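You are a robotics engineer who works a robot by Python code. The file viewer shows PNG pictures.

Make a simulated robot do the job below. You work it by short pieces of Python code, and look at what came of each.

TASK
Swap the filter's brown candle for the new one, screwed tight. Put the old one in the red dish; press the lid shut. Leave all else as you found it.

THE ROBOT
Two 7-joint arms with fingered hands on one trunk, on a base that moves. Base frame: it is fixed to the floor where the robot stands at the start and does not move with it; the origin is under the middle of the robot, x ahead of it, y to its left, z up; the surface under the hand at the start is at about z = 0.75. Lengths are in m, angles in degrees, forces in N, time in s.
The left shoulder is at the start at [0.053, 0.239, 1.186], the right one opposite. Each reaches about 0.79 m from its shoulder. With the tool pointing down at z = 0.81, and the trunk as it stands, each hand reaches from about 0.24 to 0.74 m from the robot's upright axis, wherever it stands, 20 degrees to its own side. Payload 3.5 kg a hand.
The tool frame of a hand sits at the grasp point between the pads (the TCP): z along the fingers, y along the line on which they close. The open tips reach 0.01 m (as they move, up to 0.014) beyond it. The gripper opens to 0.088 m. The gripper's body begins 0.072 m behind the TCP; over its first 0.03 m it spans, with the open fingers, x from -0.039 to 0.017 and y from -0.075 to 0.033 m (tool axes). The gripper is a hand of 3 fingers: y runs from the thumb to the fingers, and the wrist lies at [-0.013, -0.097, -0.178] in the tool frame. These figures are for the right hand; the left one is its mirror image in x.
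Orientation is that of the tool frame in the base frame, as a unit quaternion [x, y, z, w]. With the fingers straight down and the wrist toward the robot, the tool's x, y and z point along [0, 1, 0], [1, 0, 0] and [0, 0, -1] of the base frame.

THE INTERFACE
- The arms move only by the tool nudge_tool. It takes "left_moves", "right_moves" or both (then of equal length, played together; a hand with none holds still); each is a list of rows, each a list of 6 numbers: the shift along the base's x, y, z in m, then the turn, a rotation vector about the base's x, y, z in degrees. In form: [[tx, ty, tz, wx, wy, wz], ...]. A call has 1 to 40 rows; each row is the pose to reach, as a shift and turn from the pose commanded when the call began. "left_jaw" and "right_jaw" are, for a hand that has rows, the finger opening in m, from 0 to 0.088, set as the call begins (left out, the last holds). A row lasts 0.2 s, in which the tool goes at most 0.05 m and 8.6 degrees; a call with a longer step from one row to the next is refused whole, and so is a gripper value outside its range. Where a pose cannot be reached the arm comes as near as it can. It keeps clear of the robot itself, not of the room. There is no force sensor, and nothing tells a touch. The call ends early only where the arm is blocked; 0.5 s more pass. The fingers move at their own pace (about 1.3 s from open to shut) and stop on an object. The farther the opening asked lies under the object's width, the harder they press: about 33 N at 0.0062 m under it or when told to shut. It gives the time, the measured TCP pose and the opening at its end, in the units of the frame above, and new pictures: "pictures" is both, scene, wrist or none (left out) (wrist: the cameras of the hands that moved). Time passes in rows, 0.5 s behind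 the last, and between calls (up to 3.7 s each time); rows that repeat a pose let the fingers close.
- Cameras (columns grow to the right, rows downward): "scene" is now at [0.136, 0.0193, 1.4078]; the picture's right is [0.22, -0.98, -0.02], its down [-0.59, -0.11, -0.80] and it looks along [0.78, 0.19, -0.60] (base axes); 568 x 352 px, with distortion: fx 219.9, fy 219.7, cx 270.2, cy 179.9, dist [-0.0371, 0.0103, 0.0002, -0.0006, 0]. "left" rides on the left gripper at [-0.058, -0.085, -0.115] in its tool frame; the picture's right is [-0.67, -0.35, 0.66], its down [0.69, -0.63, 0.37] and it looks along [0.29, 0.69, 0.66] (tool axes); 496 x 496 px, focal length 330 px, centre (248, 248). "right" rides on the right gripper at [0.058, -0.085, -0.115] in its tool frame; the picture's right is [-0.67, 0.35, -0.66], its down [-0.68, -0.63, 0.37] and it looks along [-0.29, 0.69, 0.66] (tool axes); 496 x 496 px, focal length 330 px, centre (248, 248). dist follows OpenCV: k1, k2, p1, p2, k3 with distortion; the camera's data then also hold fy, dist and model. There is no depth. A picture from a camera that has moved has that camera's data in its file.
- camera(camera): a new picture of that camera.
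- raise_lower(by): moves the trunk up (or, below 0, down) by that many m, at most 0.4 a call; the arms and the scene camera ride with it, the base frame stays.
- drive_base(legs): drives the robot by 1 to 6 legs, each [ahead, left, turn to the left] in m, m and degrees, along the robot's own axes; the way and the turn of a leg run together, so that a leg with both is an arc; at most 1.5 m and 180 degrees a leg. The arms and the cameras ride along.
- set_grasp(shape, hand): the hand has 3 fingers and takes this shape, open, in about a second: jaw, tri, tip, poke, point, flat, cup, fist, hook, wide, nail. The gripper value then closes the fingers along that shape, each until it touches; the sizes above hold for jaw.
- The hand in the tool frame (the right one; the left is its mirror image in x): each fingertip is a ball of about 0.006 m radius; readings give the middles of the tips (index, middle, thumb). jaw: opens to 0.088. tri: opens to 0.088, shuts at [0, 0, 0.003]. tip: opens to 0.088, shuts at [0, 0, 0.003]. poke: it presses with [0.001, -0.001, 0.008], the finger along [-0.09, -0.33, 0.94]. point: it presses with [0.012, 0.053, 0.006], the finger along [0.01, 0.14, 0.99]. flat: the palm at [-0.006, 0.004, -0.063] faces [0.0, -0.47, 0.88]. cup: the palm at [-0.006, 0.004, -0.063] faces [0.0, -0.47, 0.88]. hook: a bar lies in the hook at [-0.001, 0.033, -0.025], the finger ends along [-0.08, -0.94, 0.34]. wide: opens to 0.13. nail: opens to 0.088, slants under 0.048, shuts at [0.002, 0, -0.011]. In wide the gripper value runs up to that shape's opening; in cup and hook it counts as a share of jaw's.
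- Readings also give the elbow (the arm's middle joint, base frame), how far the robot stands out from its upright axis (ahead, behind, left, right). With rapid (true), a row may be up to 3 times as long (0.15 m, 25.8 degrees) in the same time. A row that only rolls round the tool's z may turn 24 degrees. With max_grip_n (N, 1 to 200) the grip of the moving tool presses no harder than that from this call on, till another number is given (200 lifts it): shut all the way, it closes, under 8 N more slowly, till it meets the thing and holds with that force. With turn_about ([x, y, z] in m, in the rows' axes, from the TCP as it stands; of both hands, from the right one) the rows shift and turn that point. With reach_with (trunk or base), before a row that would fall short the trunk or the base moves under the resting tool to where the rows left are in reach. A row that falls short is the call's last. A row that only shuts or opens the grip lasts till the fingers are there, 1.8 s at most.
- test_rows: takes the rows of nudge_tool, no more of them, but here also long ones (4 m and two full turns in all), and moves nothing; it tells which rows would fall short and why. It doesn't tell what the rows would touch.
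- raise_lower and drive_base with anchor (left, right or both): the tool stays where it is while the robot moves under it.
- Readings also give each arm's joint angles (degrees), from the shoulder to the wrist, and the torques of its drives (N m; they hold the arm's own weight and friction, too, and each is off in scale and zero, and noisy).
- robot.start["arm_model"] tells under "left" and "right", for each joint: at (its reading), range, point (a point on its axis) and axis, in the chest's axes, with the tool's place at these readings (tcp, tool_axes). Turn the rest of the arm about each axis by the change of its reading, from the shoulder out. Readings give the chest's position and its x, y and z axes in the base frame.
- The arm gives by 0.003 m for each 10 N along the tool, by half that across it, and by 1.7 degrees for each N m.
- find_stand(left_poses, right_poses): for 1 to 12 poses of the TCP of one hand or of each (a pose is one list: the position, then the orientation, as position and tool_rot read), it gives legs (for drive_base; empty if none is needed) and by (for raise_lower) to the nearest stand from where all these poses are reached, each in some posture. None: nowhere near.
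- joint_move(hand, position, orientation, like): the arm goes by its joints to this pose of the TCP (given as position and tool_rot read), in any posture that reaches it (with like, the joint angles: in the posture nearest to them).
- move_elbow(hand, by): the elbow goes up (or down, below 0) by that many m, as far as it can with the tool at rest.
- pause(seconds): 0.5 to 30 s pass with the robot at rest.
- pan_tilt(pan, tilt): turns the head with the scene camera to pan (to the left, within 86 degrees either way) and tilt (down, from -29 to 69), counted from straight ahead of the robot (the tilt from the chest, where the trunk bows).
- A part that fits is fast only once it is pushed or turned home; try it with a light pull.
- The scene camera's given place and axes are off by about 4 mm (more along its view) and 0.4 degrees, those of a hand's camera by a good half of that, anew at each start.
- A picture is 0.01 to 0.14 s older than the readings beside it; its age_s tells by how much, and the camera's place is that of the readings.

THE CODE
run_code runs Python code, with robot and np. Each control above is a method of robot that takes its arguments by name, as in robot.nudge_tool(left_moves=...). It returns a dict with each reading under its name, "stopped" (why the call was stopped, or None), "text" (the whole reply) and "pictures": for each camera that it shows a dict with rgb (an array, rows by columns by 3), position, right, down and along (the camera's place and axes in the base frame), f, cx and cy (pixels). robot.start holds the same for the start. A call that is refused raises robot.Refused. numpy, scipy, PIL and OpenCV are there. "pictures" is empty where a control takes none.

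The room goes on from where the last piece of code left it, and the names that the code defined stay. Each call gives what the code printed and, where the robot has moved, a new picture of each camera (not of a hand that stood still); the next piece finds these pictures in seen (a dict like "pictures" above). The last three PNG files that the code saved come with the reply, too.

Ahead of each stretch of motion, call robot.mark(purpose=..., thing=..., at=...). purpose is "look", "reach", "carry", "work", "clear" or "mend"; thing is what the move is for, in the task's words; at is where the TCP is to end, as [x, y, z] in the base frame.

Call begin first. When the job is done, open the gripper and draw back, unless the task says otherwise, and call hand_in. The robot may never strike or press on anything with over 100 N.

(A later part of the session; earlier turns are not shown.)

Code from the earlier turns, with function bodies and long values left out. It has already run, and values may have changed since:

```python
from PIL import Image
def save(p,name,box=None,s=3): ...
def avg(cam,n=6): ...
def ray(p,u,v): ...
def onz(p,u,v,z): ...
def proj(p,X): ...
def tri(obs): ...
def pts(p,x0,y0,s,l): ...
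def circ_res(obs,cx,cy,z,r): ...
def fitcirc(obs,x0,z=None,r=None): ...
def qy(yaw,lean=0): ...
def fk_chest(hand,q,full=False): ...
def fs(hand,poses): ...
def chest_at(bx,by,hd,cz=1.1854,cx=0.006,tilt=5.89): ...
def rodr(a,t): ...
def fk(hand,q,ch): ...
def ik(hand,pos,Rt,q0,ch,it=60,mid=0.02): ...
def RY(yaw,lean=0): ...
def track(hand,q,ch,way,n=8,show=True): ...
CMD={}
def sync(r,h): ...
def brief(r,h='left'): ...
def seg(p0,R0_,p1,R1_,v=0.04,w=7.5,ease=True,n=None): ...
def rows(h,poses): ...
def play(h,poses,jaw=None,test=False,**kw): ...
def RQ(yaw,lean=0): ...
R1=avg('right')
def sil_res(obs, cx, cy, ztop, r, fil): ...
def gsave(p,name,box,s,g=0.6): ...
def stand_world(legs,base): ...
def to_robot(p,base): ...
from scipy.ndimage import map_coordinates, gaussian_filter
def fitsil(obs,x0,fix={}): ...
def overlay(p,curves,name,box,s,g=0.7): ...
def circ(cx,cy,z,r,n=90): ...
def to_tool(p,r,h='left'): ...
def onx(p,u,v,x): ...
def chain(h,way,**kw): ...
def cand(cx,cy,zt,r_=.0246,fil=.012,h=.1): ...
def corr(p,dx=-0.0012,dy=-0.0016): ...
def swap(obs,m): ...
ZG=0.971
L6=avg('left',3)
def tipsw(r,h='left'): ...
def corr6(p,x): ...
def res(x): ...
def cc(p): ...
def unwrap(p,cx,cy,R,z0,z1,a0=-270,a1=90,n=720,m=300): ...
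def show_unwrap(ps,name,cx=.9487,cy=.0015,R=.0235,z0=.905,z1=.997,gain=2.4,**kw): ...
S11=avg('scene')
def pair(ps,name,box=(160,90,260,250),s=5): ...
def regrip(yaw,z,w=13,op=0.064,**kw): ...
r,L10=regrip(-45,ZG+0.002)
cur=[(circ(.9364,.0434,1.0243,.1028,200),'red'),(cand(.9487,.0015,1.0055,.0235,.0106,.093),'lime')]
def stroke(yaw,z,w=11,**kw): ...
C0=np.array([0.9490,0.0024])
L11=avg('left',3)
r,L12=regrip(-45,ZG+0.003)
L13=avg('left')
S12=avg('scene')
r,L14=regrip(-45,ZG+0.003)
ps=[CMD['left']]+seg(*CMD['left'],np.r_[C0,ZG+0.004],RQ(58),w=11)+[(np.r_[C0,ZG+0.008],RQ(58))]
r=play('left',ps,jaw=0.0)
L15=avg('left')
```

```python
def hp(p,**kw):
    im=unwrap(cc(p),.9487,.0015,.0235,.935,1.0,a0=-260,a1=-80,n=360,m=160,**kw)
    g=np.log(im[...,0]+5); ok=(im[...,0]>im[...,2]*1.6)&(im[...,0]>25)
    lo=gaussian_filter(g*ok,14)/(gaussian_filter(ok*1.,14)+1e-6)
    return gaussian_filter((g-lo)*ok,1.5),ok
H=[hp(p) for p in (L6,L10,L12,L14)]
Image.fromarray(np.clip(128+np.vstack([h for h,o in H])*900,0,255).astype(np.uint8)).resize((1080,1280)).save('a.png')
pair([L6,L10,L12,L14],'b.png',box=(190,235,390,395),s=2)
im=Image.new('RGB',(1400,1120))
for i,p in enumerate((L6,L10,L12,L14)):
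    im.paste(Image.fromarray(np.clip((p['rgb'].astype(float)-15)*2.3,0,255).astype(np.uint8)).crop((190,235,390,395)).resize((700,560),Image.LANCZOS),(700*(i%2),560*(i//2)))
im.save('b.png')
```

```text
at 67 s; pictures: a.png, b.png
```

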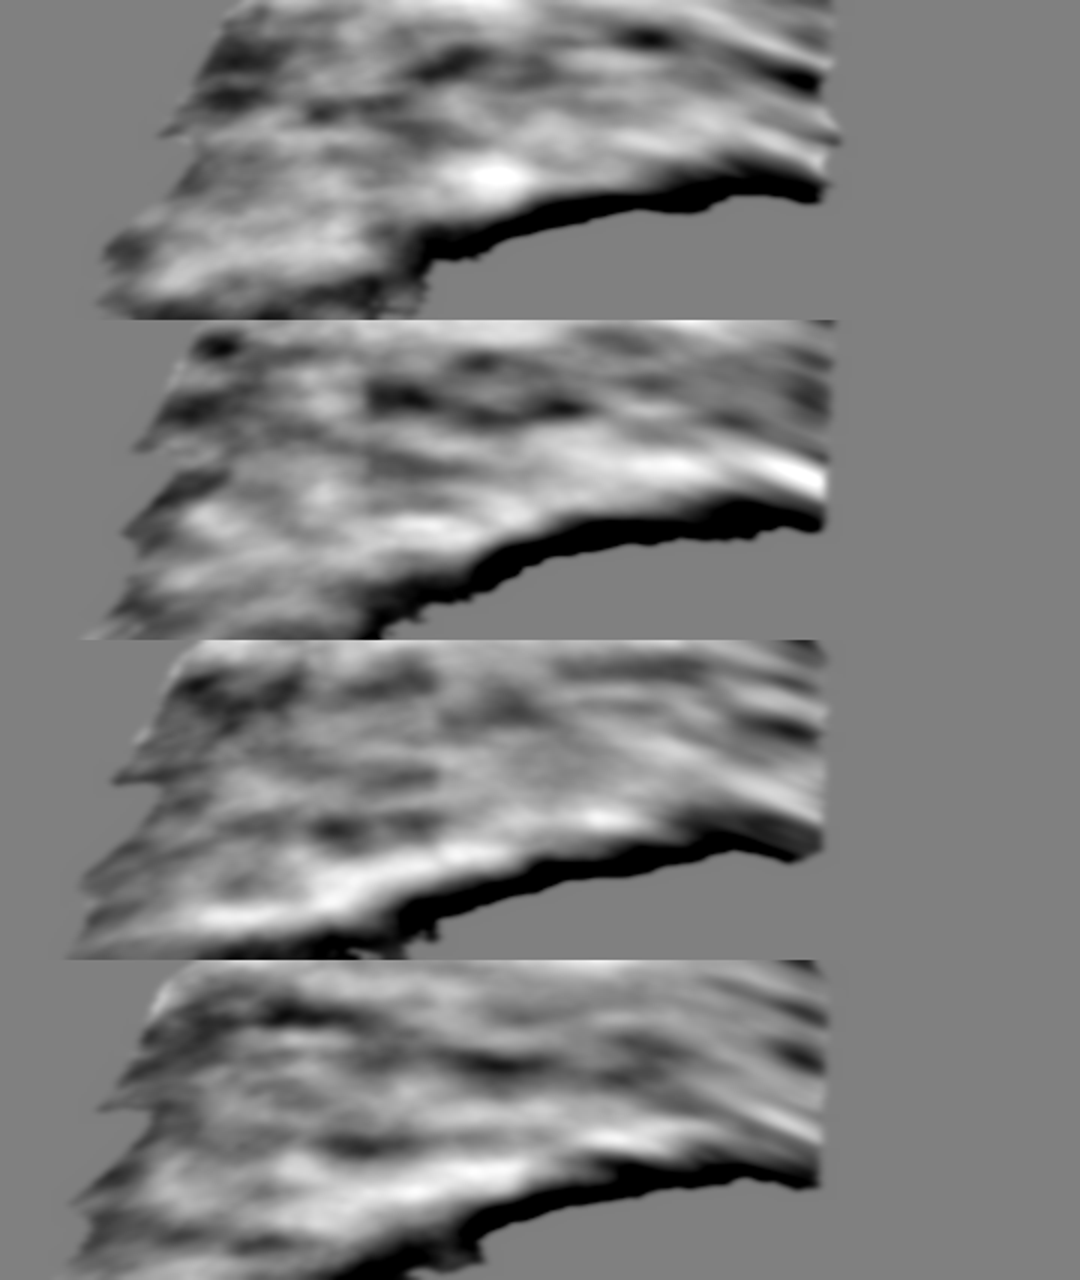

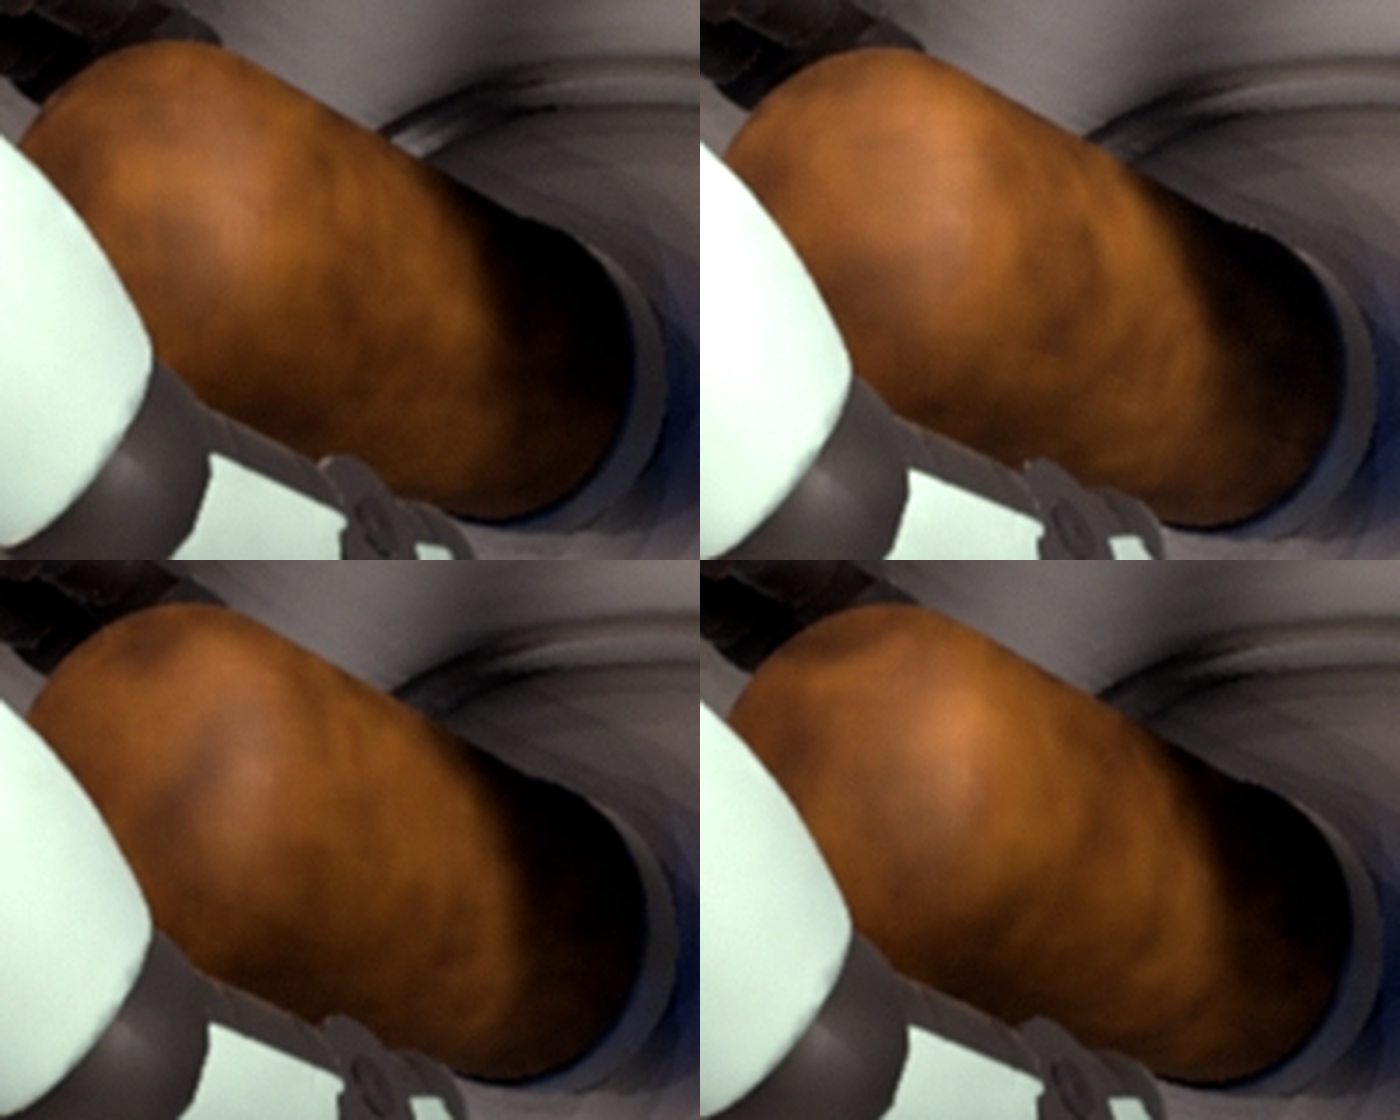

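```python
robot.mark(purpose="work", thing="unscrew the brown candle", at=[0.949,0.002,ZG+0.008])
LS=[]
for i in range(2):
    r,p=regrip(-45,ZG+0.003); LS.append(p)
    ps=[CMD['left']]+seg(*CMD['left'],np.r_[C0,ZG+0.004],RQ(58),w=11)+[(np.r_[C0,ZG+0.009],RQ(58))]
    r=play('left',ps,jaw=0.0); brief(r)
    tq=r['left_joint torques']
    if tq[3]<8.8 and tq[1]<11.8: print('free?'); break
L16=avg('left')
overlay(cc(LS[-1]),cur,'a.png',(0,0,496,496),2)
overlay(cc(L16),cur,'b.png',(0,0,496,496),2)
```

```text
t 75.1 stopped None pos [0.9495, 0.0045, 0.977] ypr [58.1 -0.1  0. ] open 0.0328 
  q [25.2, 56.1, 77.7, 59.2, -0.7, -114.1, 84.4] elbow [0.6163, -0.0801, 1.0518] 
  tq [3.06, 13.09, -2.44, 10.55, -0.82, -0.24, -0.13] base [0.1022, -0.0657, -76.5] chest [0.1047, -0.0697, 1.1853]
t 83.4 stopped None pos [0.9503, 0.0035, 0.9772] ypr [58.1  0.1  0.1] open 0.0322 
  q [25.2, 56.4, 77.6, 59.1, -0.3, -114.6, 84.6] elbow [0.6189, -0.0814, 1.0531] 
  tq [3.87, 13.52, -2.8, 11.06, -0.6, 0.06, -0.06] base [0.1022, -0.0657, -76.5] chest [0.1051, -0.0686, 1.1831]
at 84 s; pictures: scene, a.png, b.png
```

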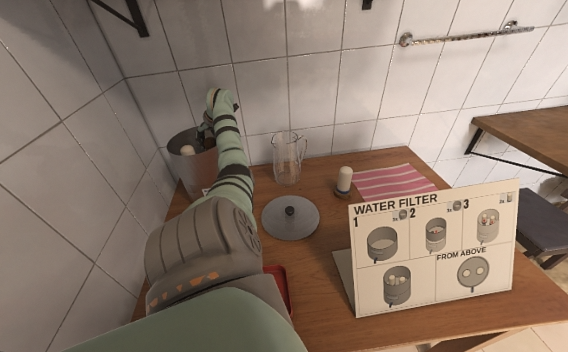

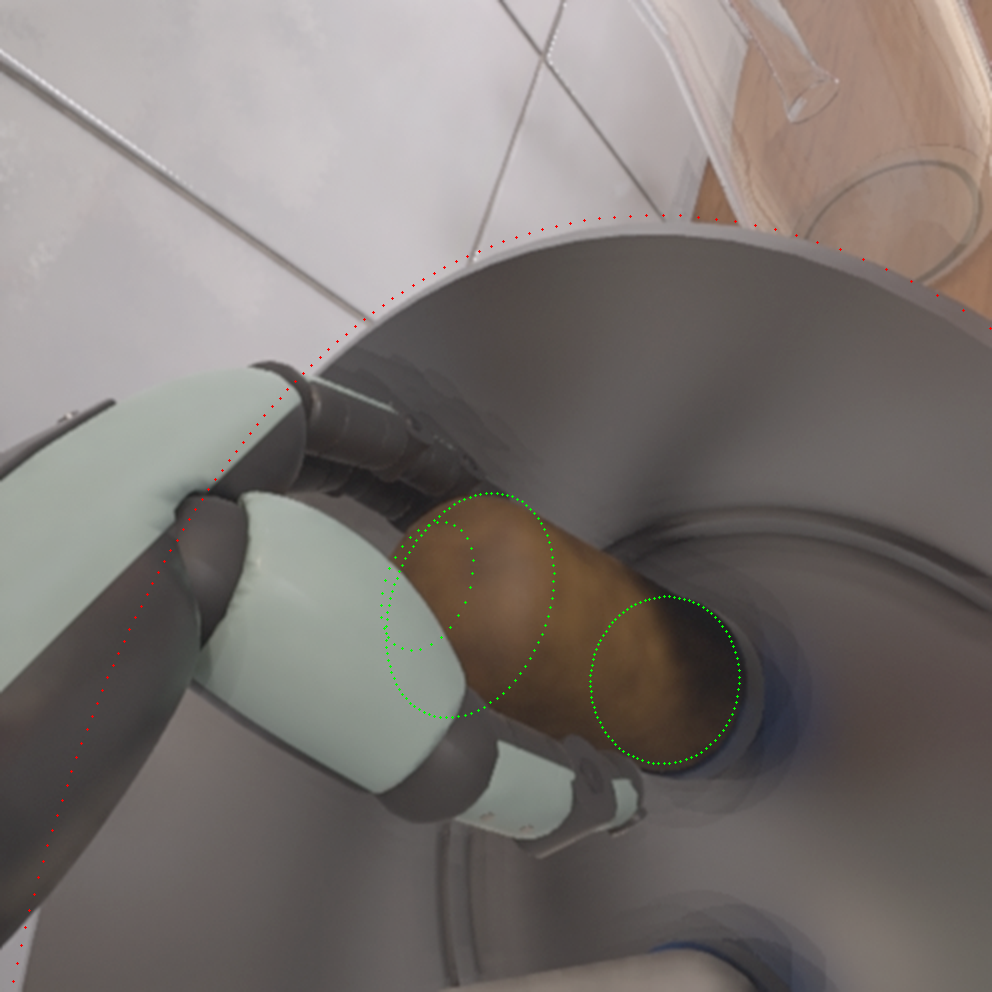

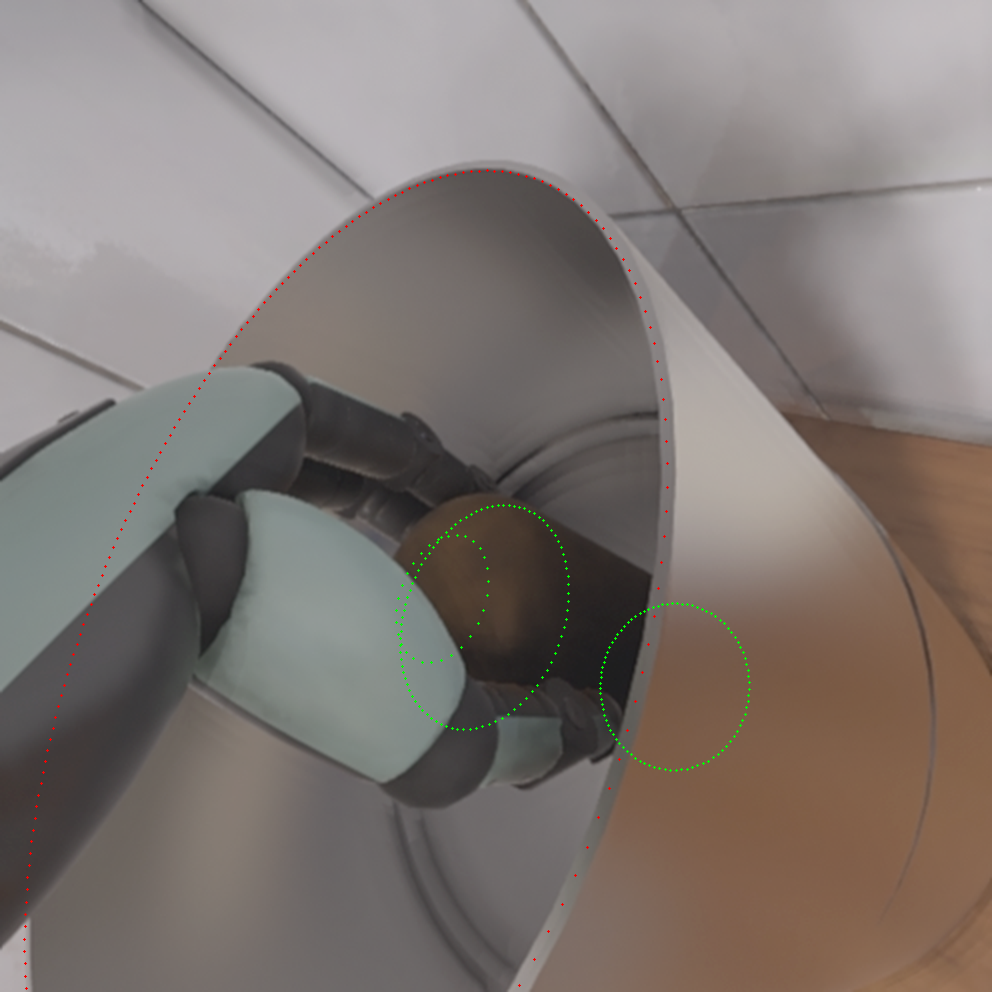

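```python
OPEN=[L6,L10,L12,L14]+LS
def edge(p,a,b,ch='rb',n=200,sig=3,sign=0):
    t=np.linspace(0,1,n); U=a[0]+(b[0]-a[0])*t; V=a[1]+(b[1]-a[1])*t
    im=p['rgb'].astype(float)
    f={'rb':(im[...,0]-im[...,2])/(im.sum(2)+30),'g':im.mean(2),'br':(im[...,2]-im[...,0])/(im.sum(2)+30)}[ch]
    v=map_coordinates(f,[V-.5,U-.5],order=3); g=np.gradient(gaussian_filter(v,sig))
    i=(np.abs(g) if sign==0 else sign*g)[5:-5].argmax()+5
    return np.array([U[i],V[i]])
for p in OPEN:
    top=[edge(p,(c[0]-10,c[1]-8),(c[0]+10,c[1]+8),'rb',sign=1) for c in [(203,266),(208,261),(214,256)]]
    side=[edge(p,(c[0]+5,c[1]-10),(c[0]-5,c[1]+10),'rb',sign=1) for c in [(275,265),(290,274)]]
    bot=[edge(p,(c[0]-8,c[1]),(c[0]+8,c[1]),'g',sign=1) for c in [(372,335),(372,345)]]
    rimp=[edge(p,(c[0],c[1]-8),(c[0],c[1]+8),'g',sign=-1) for c in [(330,115)]]
    print(np.round(np.mean(top,0),1),np.round(np.mean(side,0),1),np.round(np.mean(bot,0),1),np.round(rimp[0],1),np.round(p['position'],4))
im=Image.new('RGB',(1500,1200))
for i,p in enumerate(OPEN):
    im.paste(Image.fromarray(np.clip((p['rgb'].astype(float)-10)*2.6,0,255).astype(np.uint8)).crop((310,285,410,405)).resize((500,600),Image.LANCZOS),(500*(i%3),600*(i//3)))
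im.save('b.png')
H=[hp(p) for p in OPEN]
Image.fromarray(np.clip(128+np.vstack([h[:110] for h,o in H])*900,0,255).astype(np.uint8)).resize((1080,1320)).save('a.png')
```

```text
[207.7 260.5] [284.2 266.1] [371.6 340. ] [330.  116.4] [0.848  0.0155 1.0882]
[209.6 262. ] [284.  266.5] [374.9 340. ] [330.  114.2] [0.8485 0.0195 1.0898]
[209.  261.5] [284.7 265. ] [375. 340.] [330.  115.1] [0.8482 0.0204 1.0894]
[209.7 262.1] [284.9 264.7] [376.5 340. ] [330.  115.8] [0.8474 0.0214 1.0893]
[207.7 260.5] [285.3 264. ] [375.8 340. ] [330.  114.4] [0.8471 0.0214 1.0895]
[207.7 260.5] [284.  266.6] [373.6 340. ] [330.  117.2] [0.847  0.0218 1.0894]
at 84 s; pictures: b.png, a.png
```

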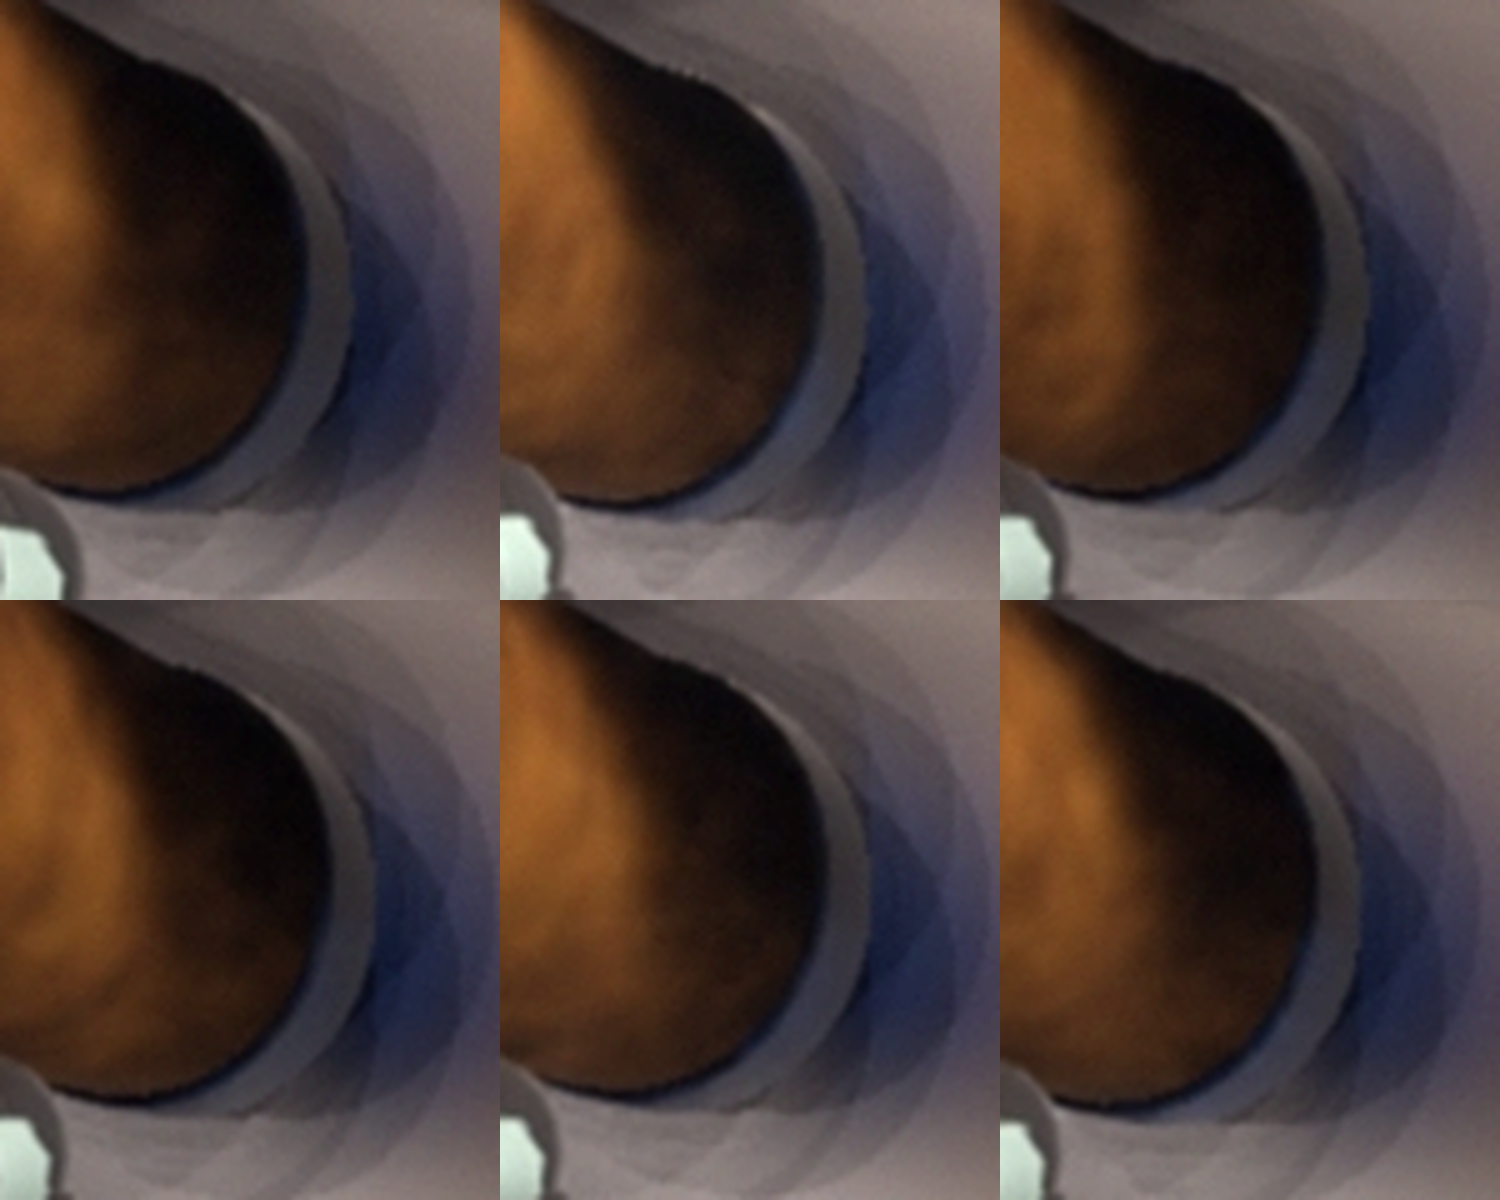

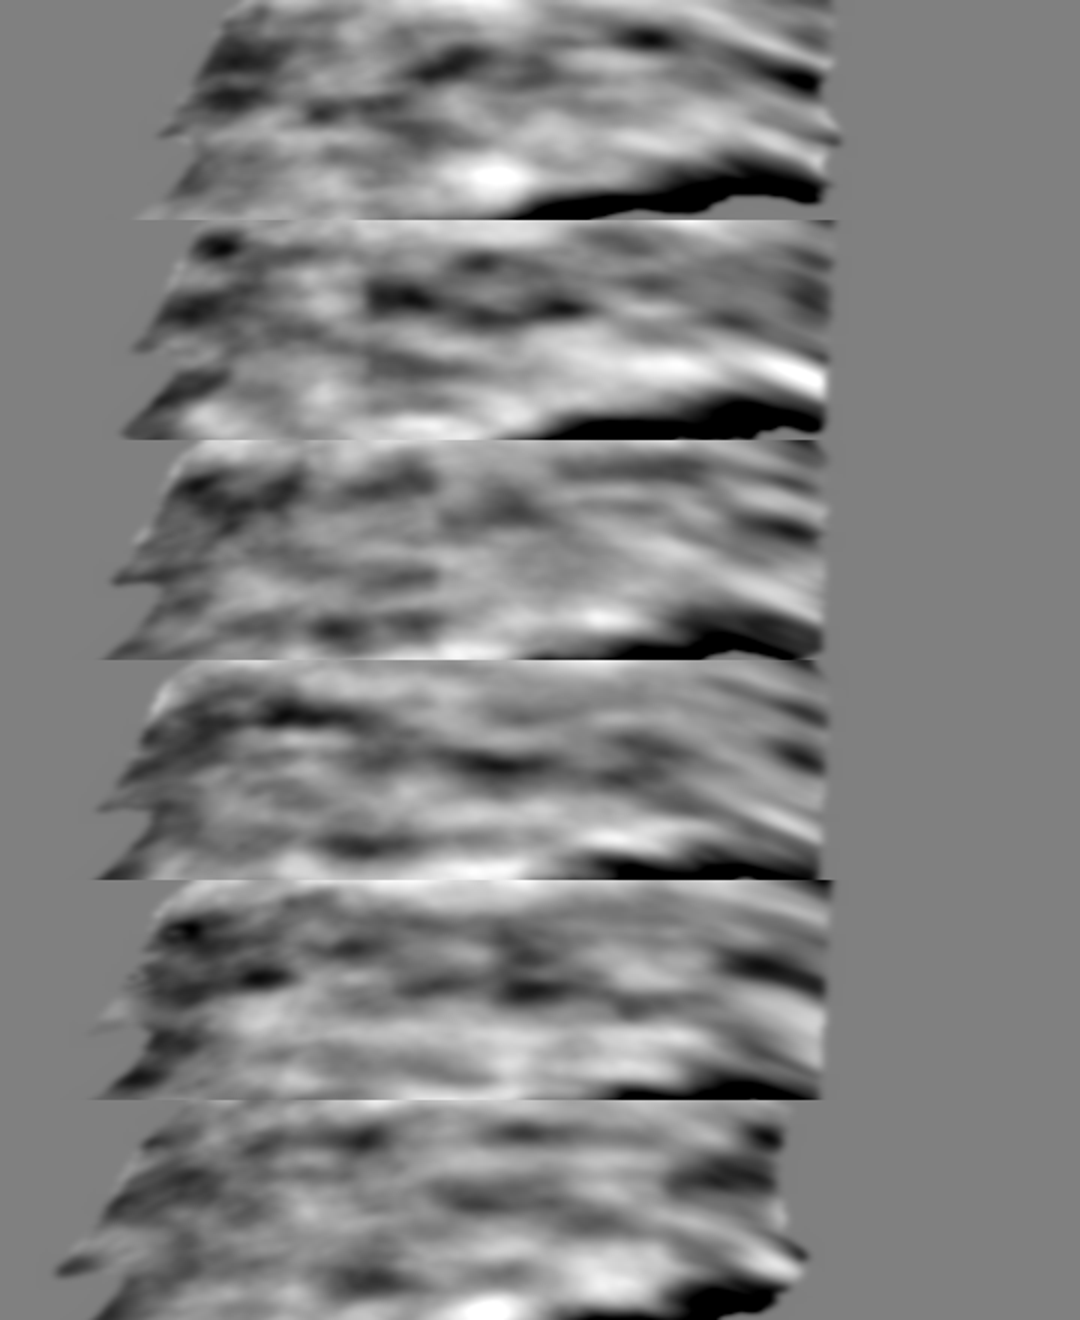

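```python
def prof(p,a,b,w=3,n=200):
    t=np.linspace(0,1,n); a=np.array(a,float);b=np.array(b,float); d=(b-a)/np.linalg.norm(b-a); nn=np.array([-d[1],d[0]])
    im=p['rgb'].astype(float); out=0
    for k in np.linspace(-w,w,7):
        Q=a+(b-a)*t[:,None]+k*nn
        out=out+np.stack([map_coordinates(im[...,c],[Q[:,1]-.5,Q[:,0]-.5],order=1) for c in range(3)],1)
    return out/7
def shift1(p,q,a,b,ch=None,w=3):
    A=prof(p,a,b,w).mean(1);B=prof(q,a,b,w).mean(1); L=np.linalg.norm(np.subtract(b,a))
    gA=np.gradient(gaussian_filter(A,2));gB=np.gradient(gaussian_filter(B,2))
    win=np.hanning(len(gA))**.5; c=np.correlate(gB*win,gA*win,'full'); return (c.argmax()-199)*L/199
lines=dict(groove_top=((365,235),(365,290)),groove_right=((475,262),(455,315)),groove_left=((205,460),(250,460)),white_base=((355,455),(350,490)),collar_r=((358,342),(398,342)),collar_b=((345,372),(350,398)),cand_top=((195,250),(222,272)),cand_side=((290,252),(275,282)),rim=((330,98),(330,132)),rim_l=((180,140),(200,168)),rim_r=((470,128),(455,162)))
for k,(a,b) in lines.items():
    print('%-13s'%k,[round(shift1(L10,q,a,b),1) for q in OPEN])
pair([S11,S12,avg('scene')],'b.png',s=5)
```

```text
groove_top    [np.float64(-0.8), np.float64(0.0), np.float64(-0.8), np.float64(0.3), np.float64(-0.6), np.float64(1.7)]
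groove_right  [np.float64(3.4), np.float64(0.0), np.float64(-1.1), np.float64(-1.1), np.float64(-1.1), np.float64(1.7)]
groove_left   [np.float64(-4.5), np.float64(0.0), np.float64(1.8), np.float64(2.9), np.float64(2.0), np.float64(-0.2)]
white_base    [np.float64(1.6), np.float64(0.0), np.float64(-3.0), np.float64(-2.0), np.float64(-2.8), np.float64(0.7)]
collar_r      [np.float64(-3.0), np.float64(0.0), np.float64(0.6), np.float64(2.0), np.float64(1.0), np.float64(-1.0)]
collar_b      [np.float64(-2.7), np.float64(0.0), np.float64(-1.9), np.float64(-0.3), np.float64(-1.9), np.float64(0.0)]
cand_top      [np.float64(-3.2), np.float64(0.0), np.float64(0.2), np.float64(0.5), np.float64(-1.6), np.float64(-1.8)]
cand_side     [np.float64(-0.5), np.float64(0.0), np.float64(-1.7), np.float64(-2.0), np.float64(-2.7), np.float64(0.2)]
rim           [np.float64(2.1), np.float64(0.0), np.float64(0.9), np.float64(1.5), np.float64(0.2), np.float64(3.1)]
rim_l         [np.float64(-2.6), np.float64(0.0), np.float64(1.4), np.float64(2.9), np.float64(1.9), np.float64(2.6)]
rim_r         [np.float64(-2.4), np.float64(0.0), np.float64(0.6), np.float64(0.6), np.float64(-0.7), np.float64(3.2)]
at 84 s; pictures: b.png
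```

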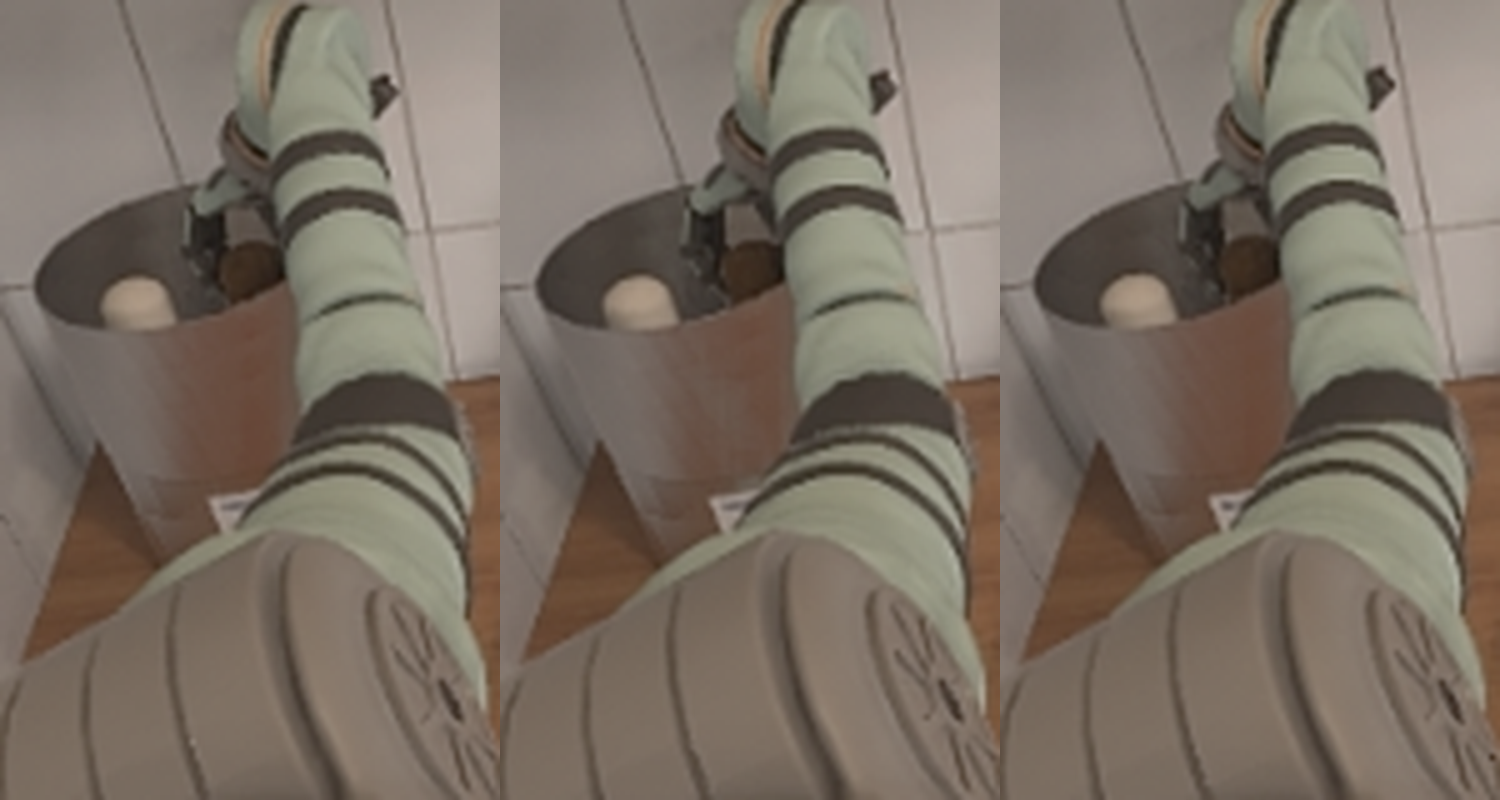

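```python
robot.mark(purpose="work", thing="unscrew the brown candle", at=[0.949,0.002,ZG+0.010])
for i in range(2):
    r,p=regrip(-47,ZG+0.004); OPEN.append(p)
    ps=[CMD['left']]+seg(*CMD['left'],np.r_[C0,ZG+0.005],RQ(60),w=11)+[(np.r_[C0,ZG+0.0095],RQ(60))]
    r=play('left',ps,jaw=0.0); brief(r)
    tq=r['left_joint torques']
    if tq[3]<8.8 and tq[1]<11.8: print('free?'); break
L17=avg('left')
for k in('cand_top','rim_l'): print(k,[round(float(shift1(L10,q,*lines[k])),1) for q in OPEN])
overlay(cc(OPEN[-1]),cur,'a.png',(0,0,496,496),2)
overlay(cc(L17),cur,'b.png',(0,0,496,496),2)
```

```text
t 91.7 stopped None pos [0.9492, 0.0027, 0.9763] ypr [59.9  0.2 -0.1] open 0.0308 
  q [25.6, 56.6, 77.4, 58.1, -1.0, -115.1, 86.9] elbow [0.6168, -0.0824, 1.053] 
  tq [3.08, 13.29, -2.66, 10.91, -0.75, 0.02, -0.1] base [0.1022, -0.0657, -76.5] chest [0.1056, -0.0683, 1.1845]
t 100.2 stopped None pos [0.9497, 0.0032, 0.9768] ypr [60.2  0.2  0.3] open 0.0322 
  q [25.7, 57.1, 77.1, 57.6, -0.6, -115.6, 87.4] elbow [0.6163, -0.083, 1.0558] 
  tq [3.11, 12.69, -2.62, 10.26, -0.9, -0.58, -0.12] base [0.1022, -0.0657, -76.5] chest [0.1055, -0.0688, 1.1844]
cand_top [-3.2, 0.0, 0.2, 0.5, -1.6, -1.8, -1.4, -1.9]
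rim_l [-2.6, 0.0, 1.4, 2.9, 1.9, 2.6, 4.8, 4.7]
at 100 s; pictures: scene, a.png, b.png
```

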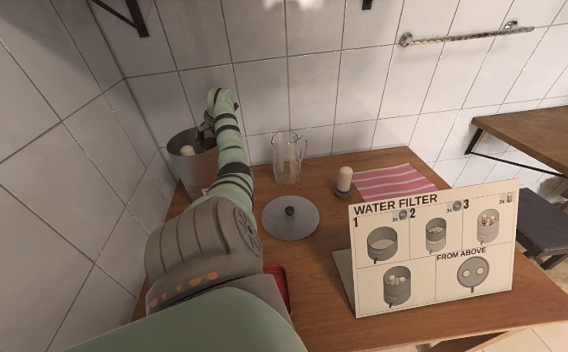

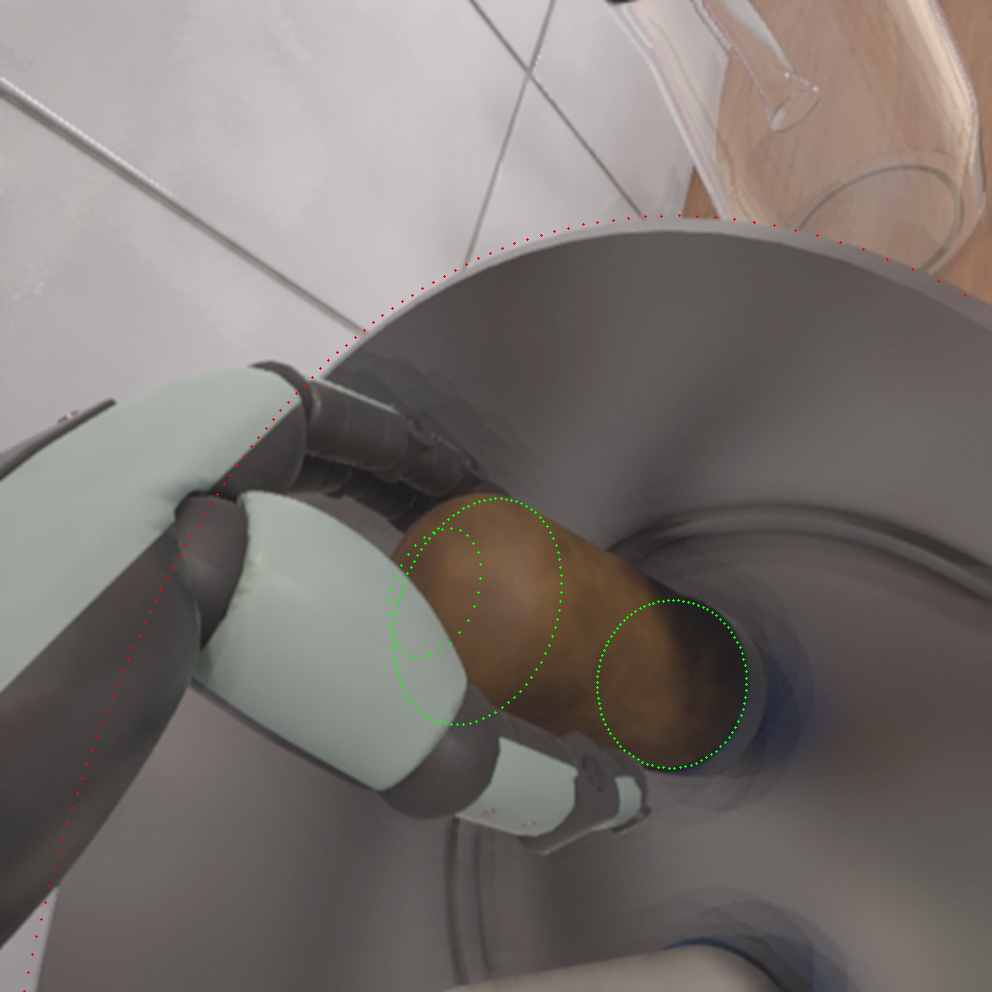

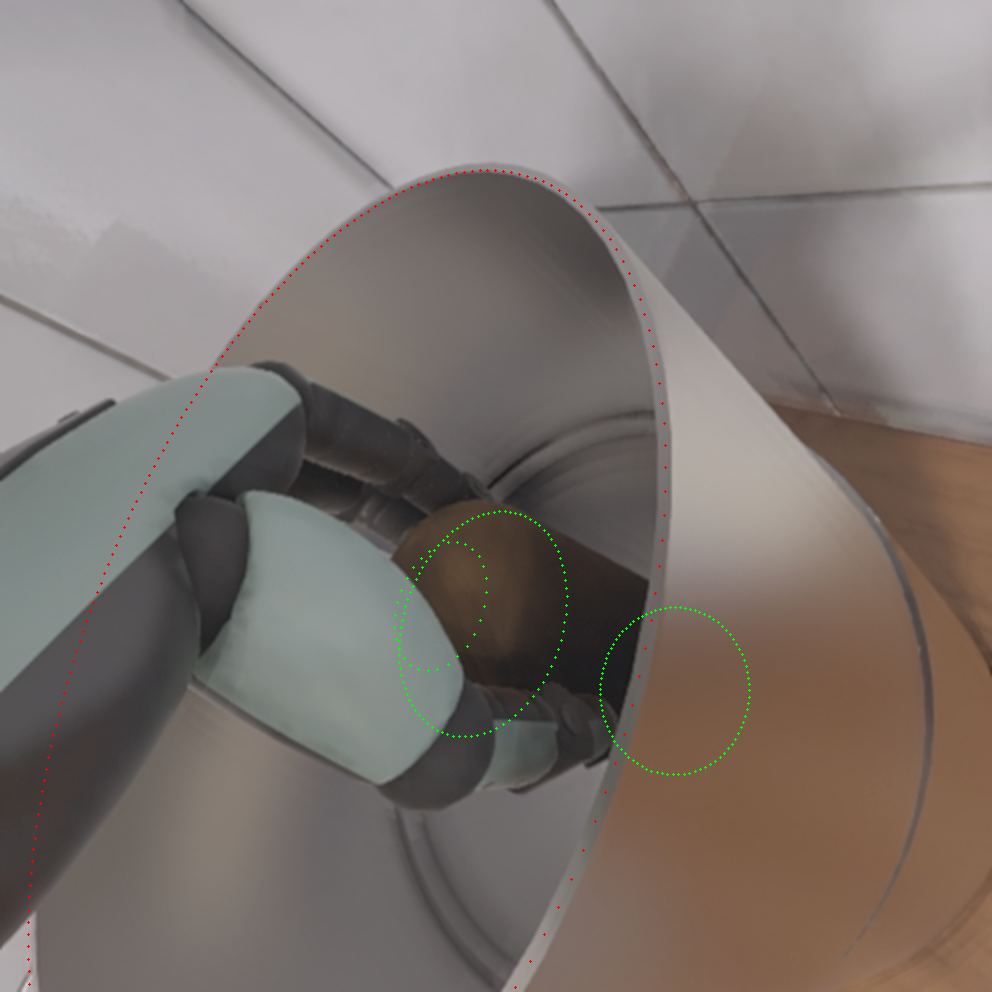

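```python
def chest_of(r): return np.array(r['chest position']),np.array(r['chest axes']).T
def jac(r,h='left'):
    p,T,pp,ax=fk(h,r[h+'_joint angles'],chest_of(r)); return np.vstack([np.cross(ax,p-pp).T,ax.T]),p
J,p_=jac(r); print(p_, 'tau for 10N load', np.round(J.T@[0,0,10,0,0,0],2))
d=np.array(r['left_joint torques'])-[3.53,10.05,-2.19,6.52,-0.23,-0.4,-0.14]
print(d, np.round(np.linalg.lstsq(J.T,d,rcond=None)[0],2))
save(R1,'a.png',(195,215,285,325),s=11)
save(R1,'b.png',(105,215,185,305),s=11)
```

```text
[0.94959901 0.00586641 0.97887449] tau for 10N load [ 0.64  5.71 -1.06  3.22 -0.66  0.16  0.08]
[-0.42  2.64 -0.43  3.74 -0.67 -0.18  0.02] [-2.048e+01  1.650e+00  5.130e+00  2.000e-02 -3.550e+00 -1.530e+00]
at 100 s; pictures: a.png, b.png
```

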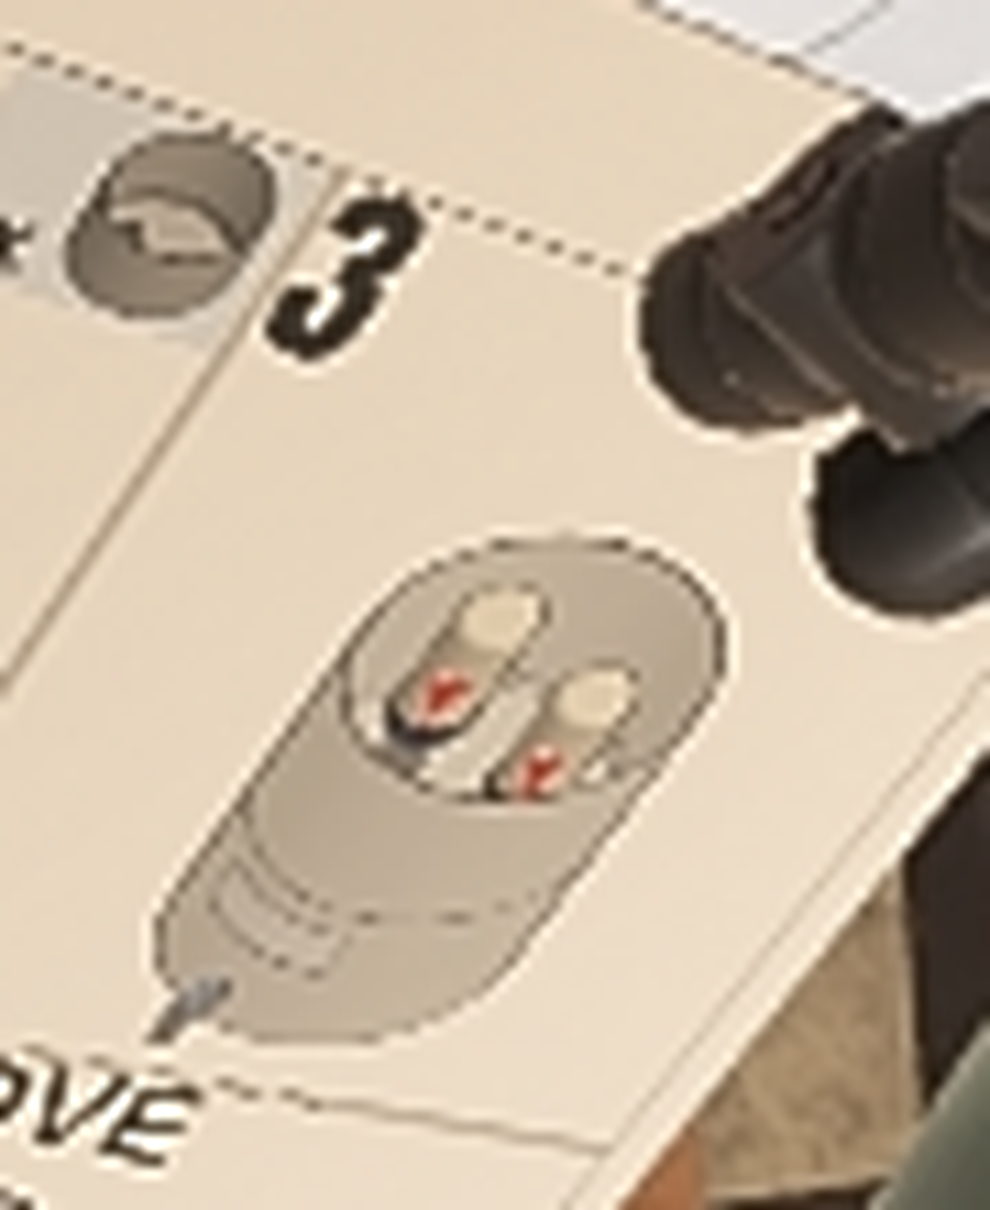

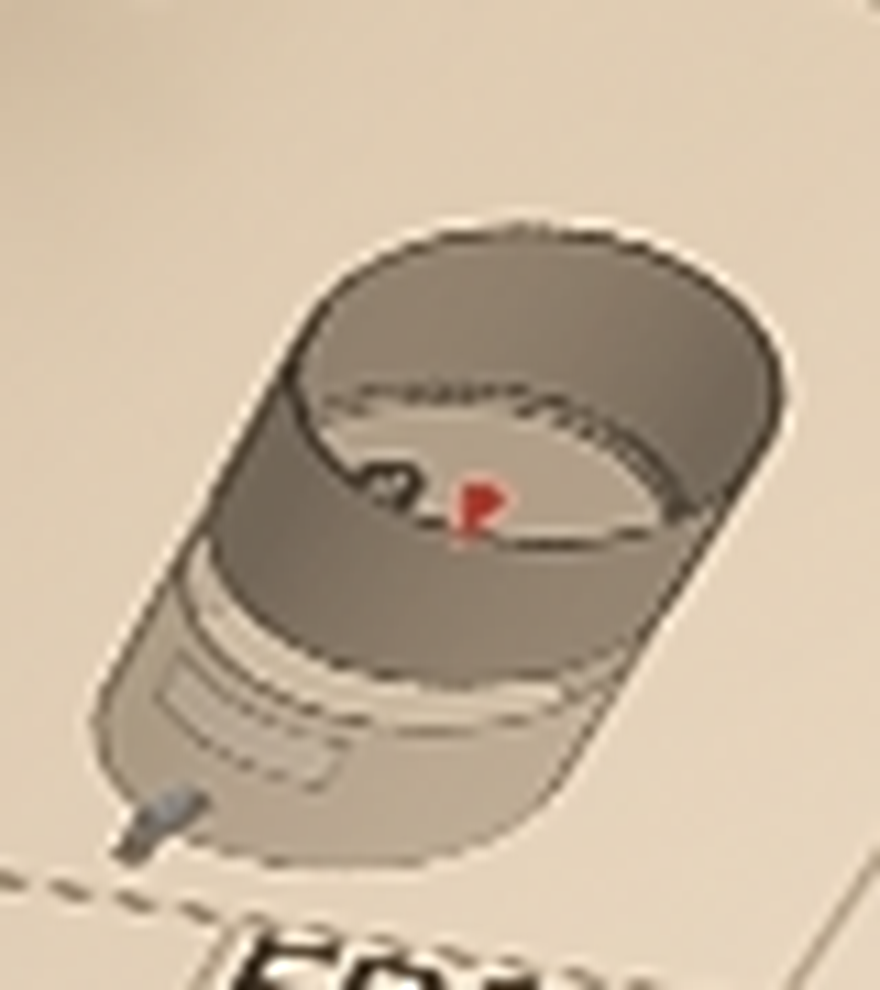

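```python
robot.mark(purpose="work", thing="unscrew the brown candle", at=[0.949,0.002,ZG+0.004])
r,p=regrip(-47,ZG+0.004); OPEN.append(p); brief(r)
for k in lines: print('%-13s'%k,[round(float(shift1(L10,q,*lines[k])),1) for q in OPEN])
im=Image.new('RGB',(1500,1200))
for i,p in enumerate(OPEN[-6:]):
    im.paste(Image.fromarray(np.clip((p['rgb'].astype(float)-10)*2.6,0,255).astype(np.uint8)).crop((310,285,410,405)).resize((500,600),Image.LANCZOS),(500*(i%3),600*(i//3)))
im.save('b.png')
overlay(cc(OPEN[-1]),cur,'a.png',(0,0,496,496),2)
```

```text
t 104.0 stopped None pos [0.9487, 0.0019, 0.9746] ypr [-46.9   0.1  -0.2] open 0.0623 
  q [2.2, 65.0, 92.3, 45.8, 68.9, -110.0, -18.6] elbow [0.6208, 0.019, 1.0816] 
  tq [-0.31, 11.29, -0.25, 6.9, 0.11, 0.12, -0.08] base [0.1022, -0.0657, -76.5] chest [0.1026, -0.069, 1.184]
groove_top    [-0.8, 0.0, -0.8, 0.3, -0.6, 1.7, 0.8, 0.6, 1.1]
groove_right  [3.4, 0.0, -1.1, -1.1, -1.1, 1.7, -0.9, -2.0, -1.1]
groove_left   [-4.5, 0.0, 1.8, 2.9, 2.0, -0.2, 3.8, 4.5, 4.1]
white_base    [1.6, 0.0, -3.0, -2.0, -2.8, 0.7, -2.8, -2.8, -1.4]
collar_r      [-3.0, 0.0, 0.6, 2.0, 1.0, -1.0, -1.2, -0.2, 0.0]
collar_b      [-2.7, 0.0, -1.9, -0.3, -1.9, 0.0, -0.9, -1.1, -0.3]
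cand_top      [-3.2, 0.0, 0.2, 0.5, -1.6, -1.8, -1.4, -1.9, -1.9]
cand_side     [-0.5, 0.0, -1.7, -2.0, -2.7, 0.2, -0.3, -1.0, -0.7]
rim           [2.1, 0.0, 0.9, 1.5, 0.2, 3.1, 2.1, 1.0, 2.1]
rim_l         [-2.6, 0.0, 1.4, 2.9, 1.9, 2.6, 4.8, 4.7, 5.2]
rim_r         [-2.4, 0.0, 0.6, 0.6, -0.7, 3.2, -0.4, -3.4, -3.0]
at 104 s; pictures: scene, left, b.png, a.png
```

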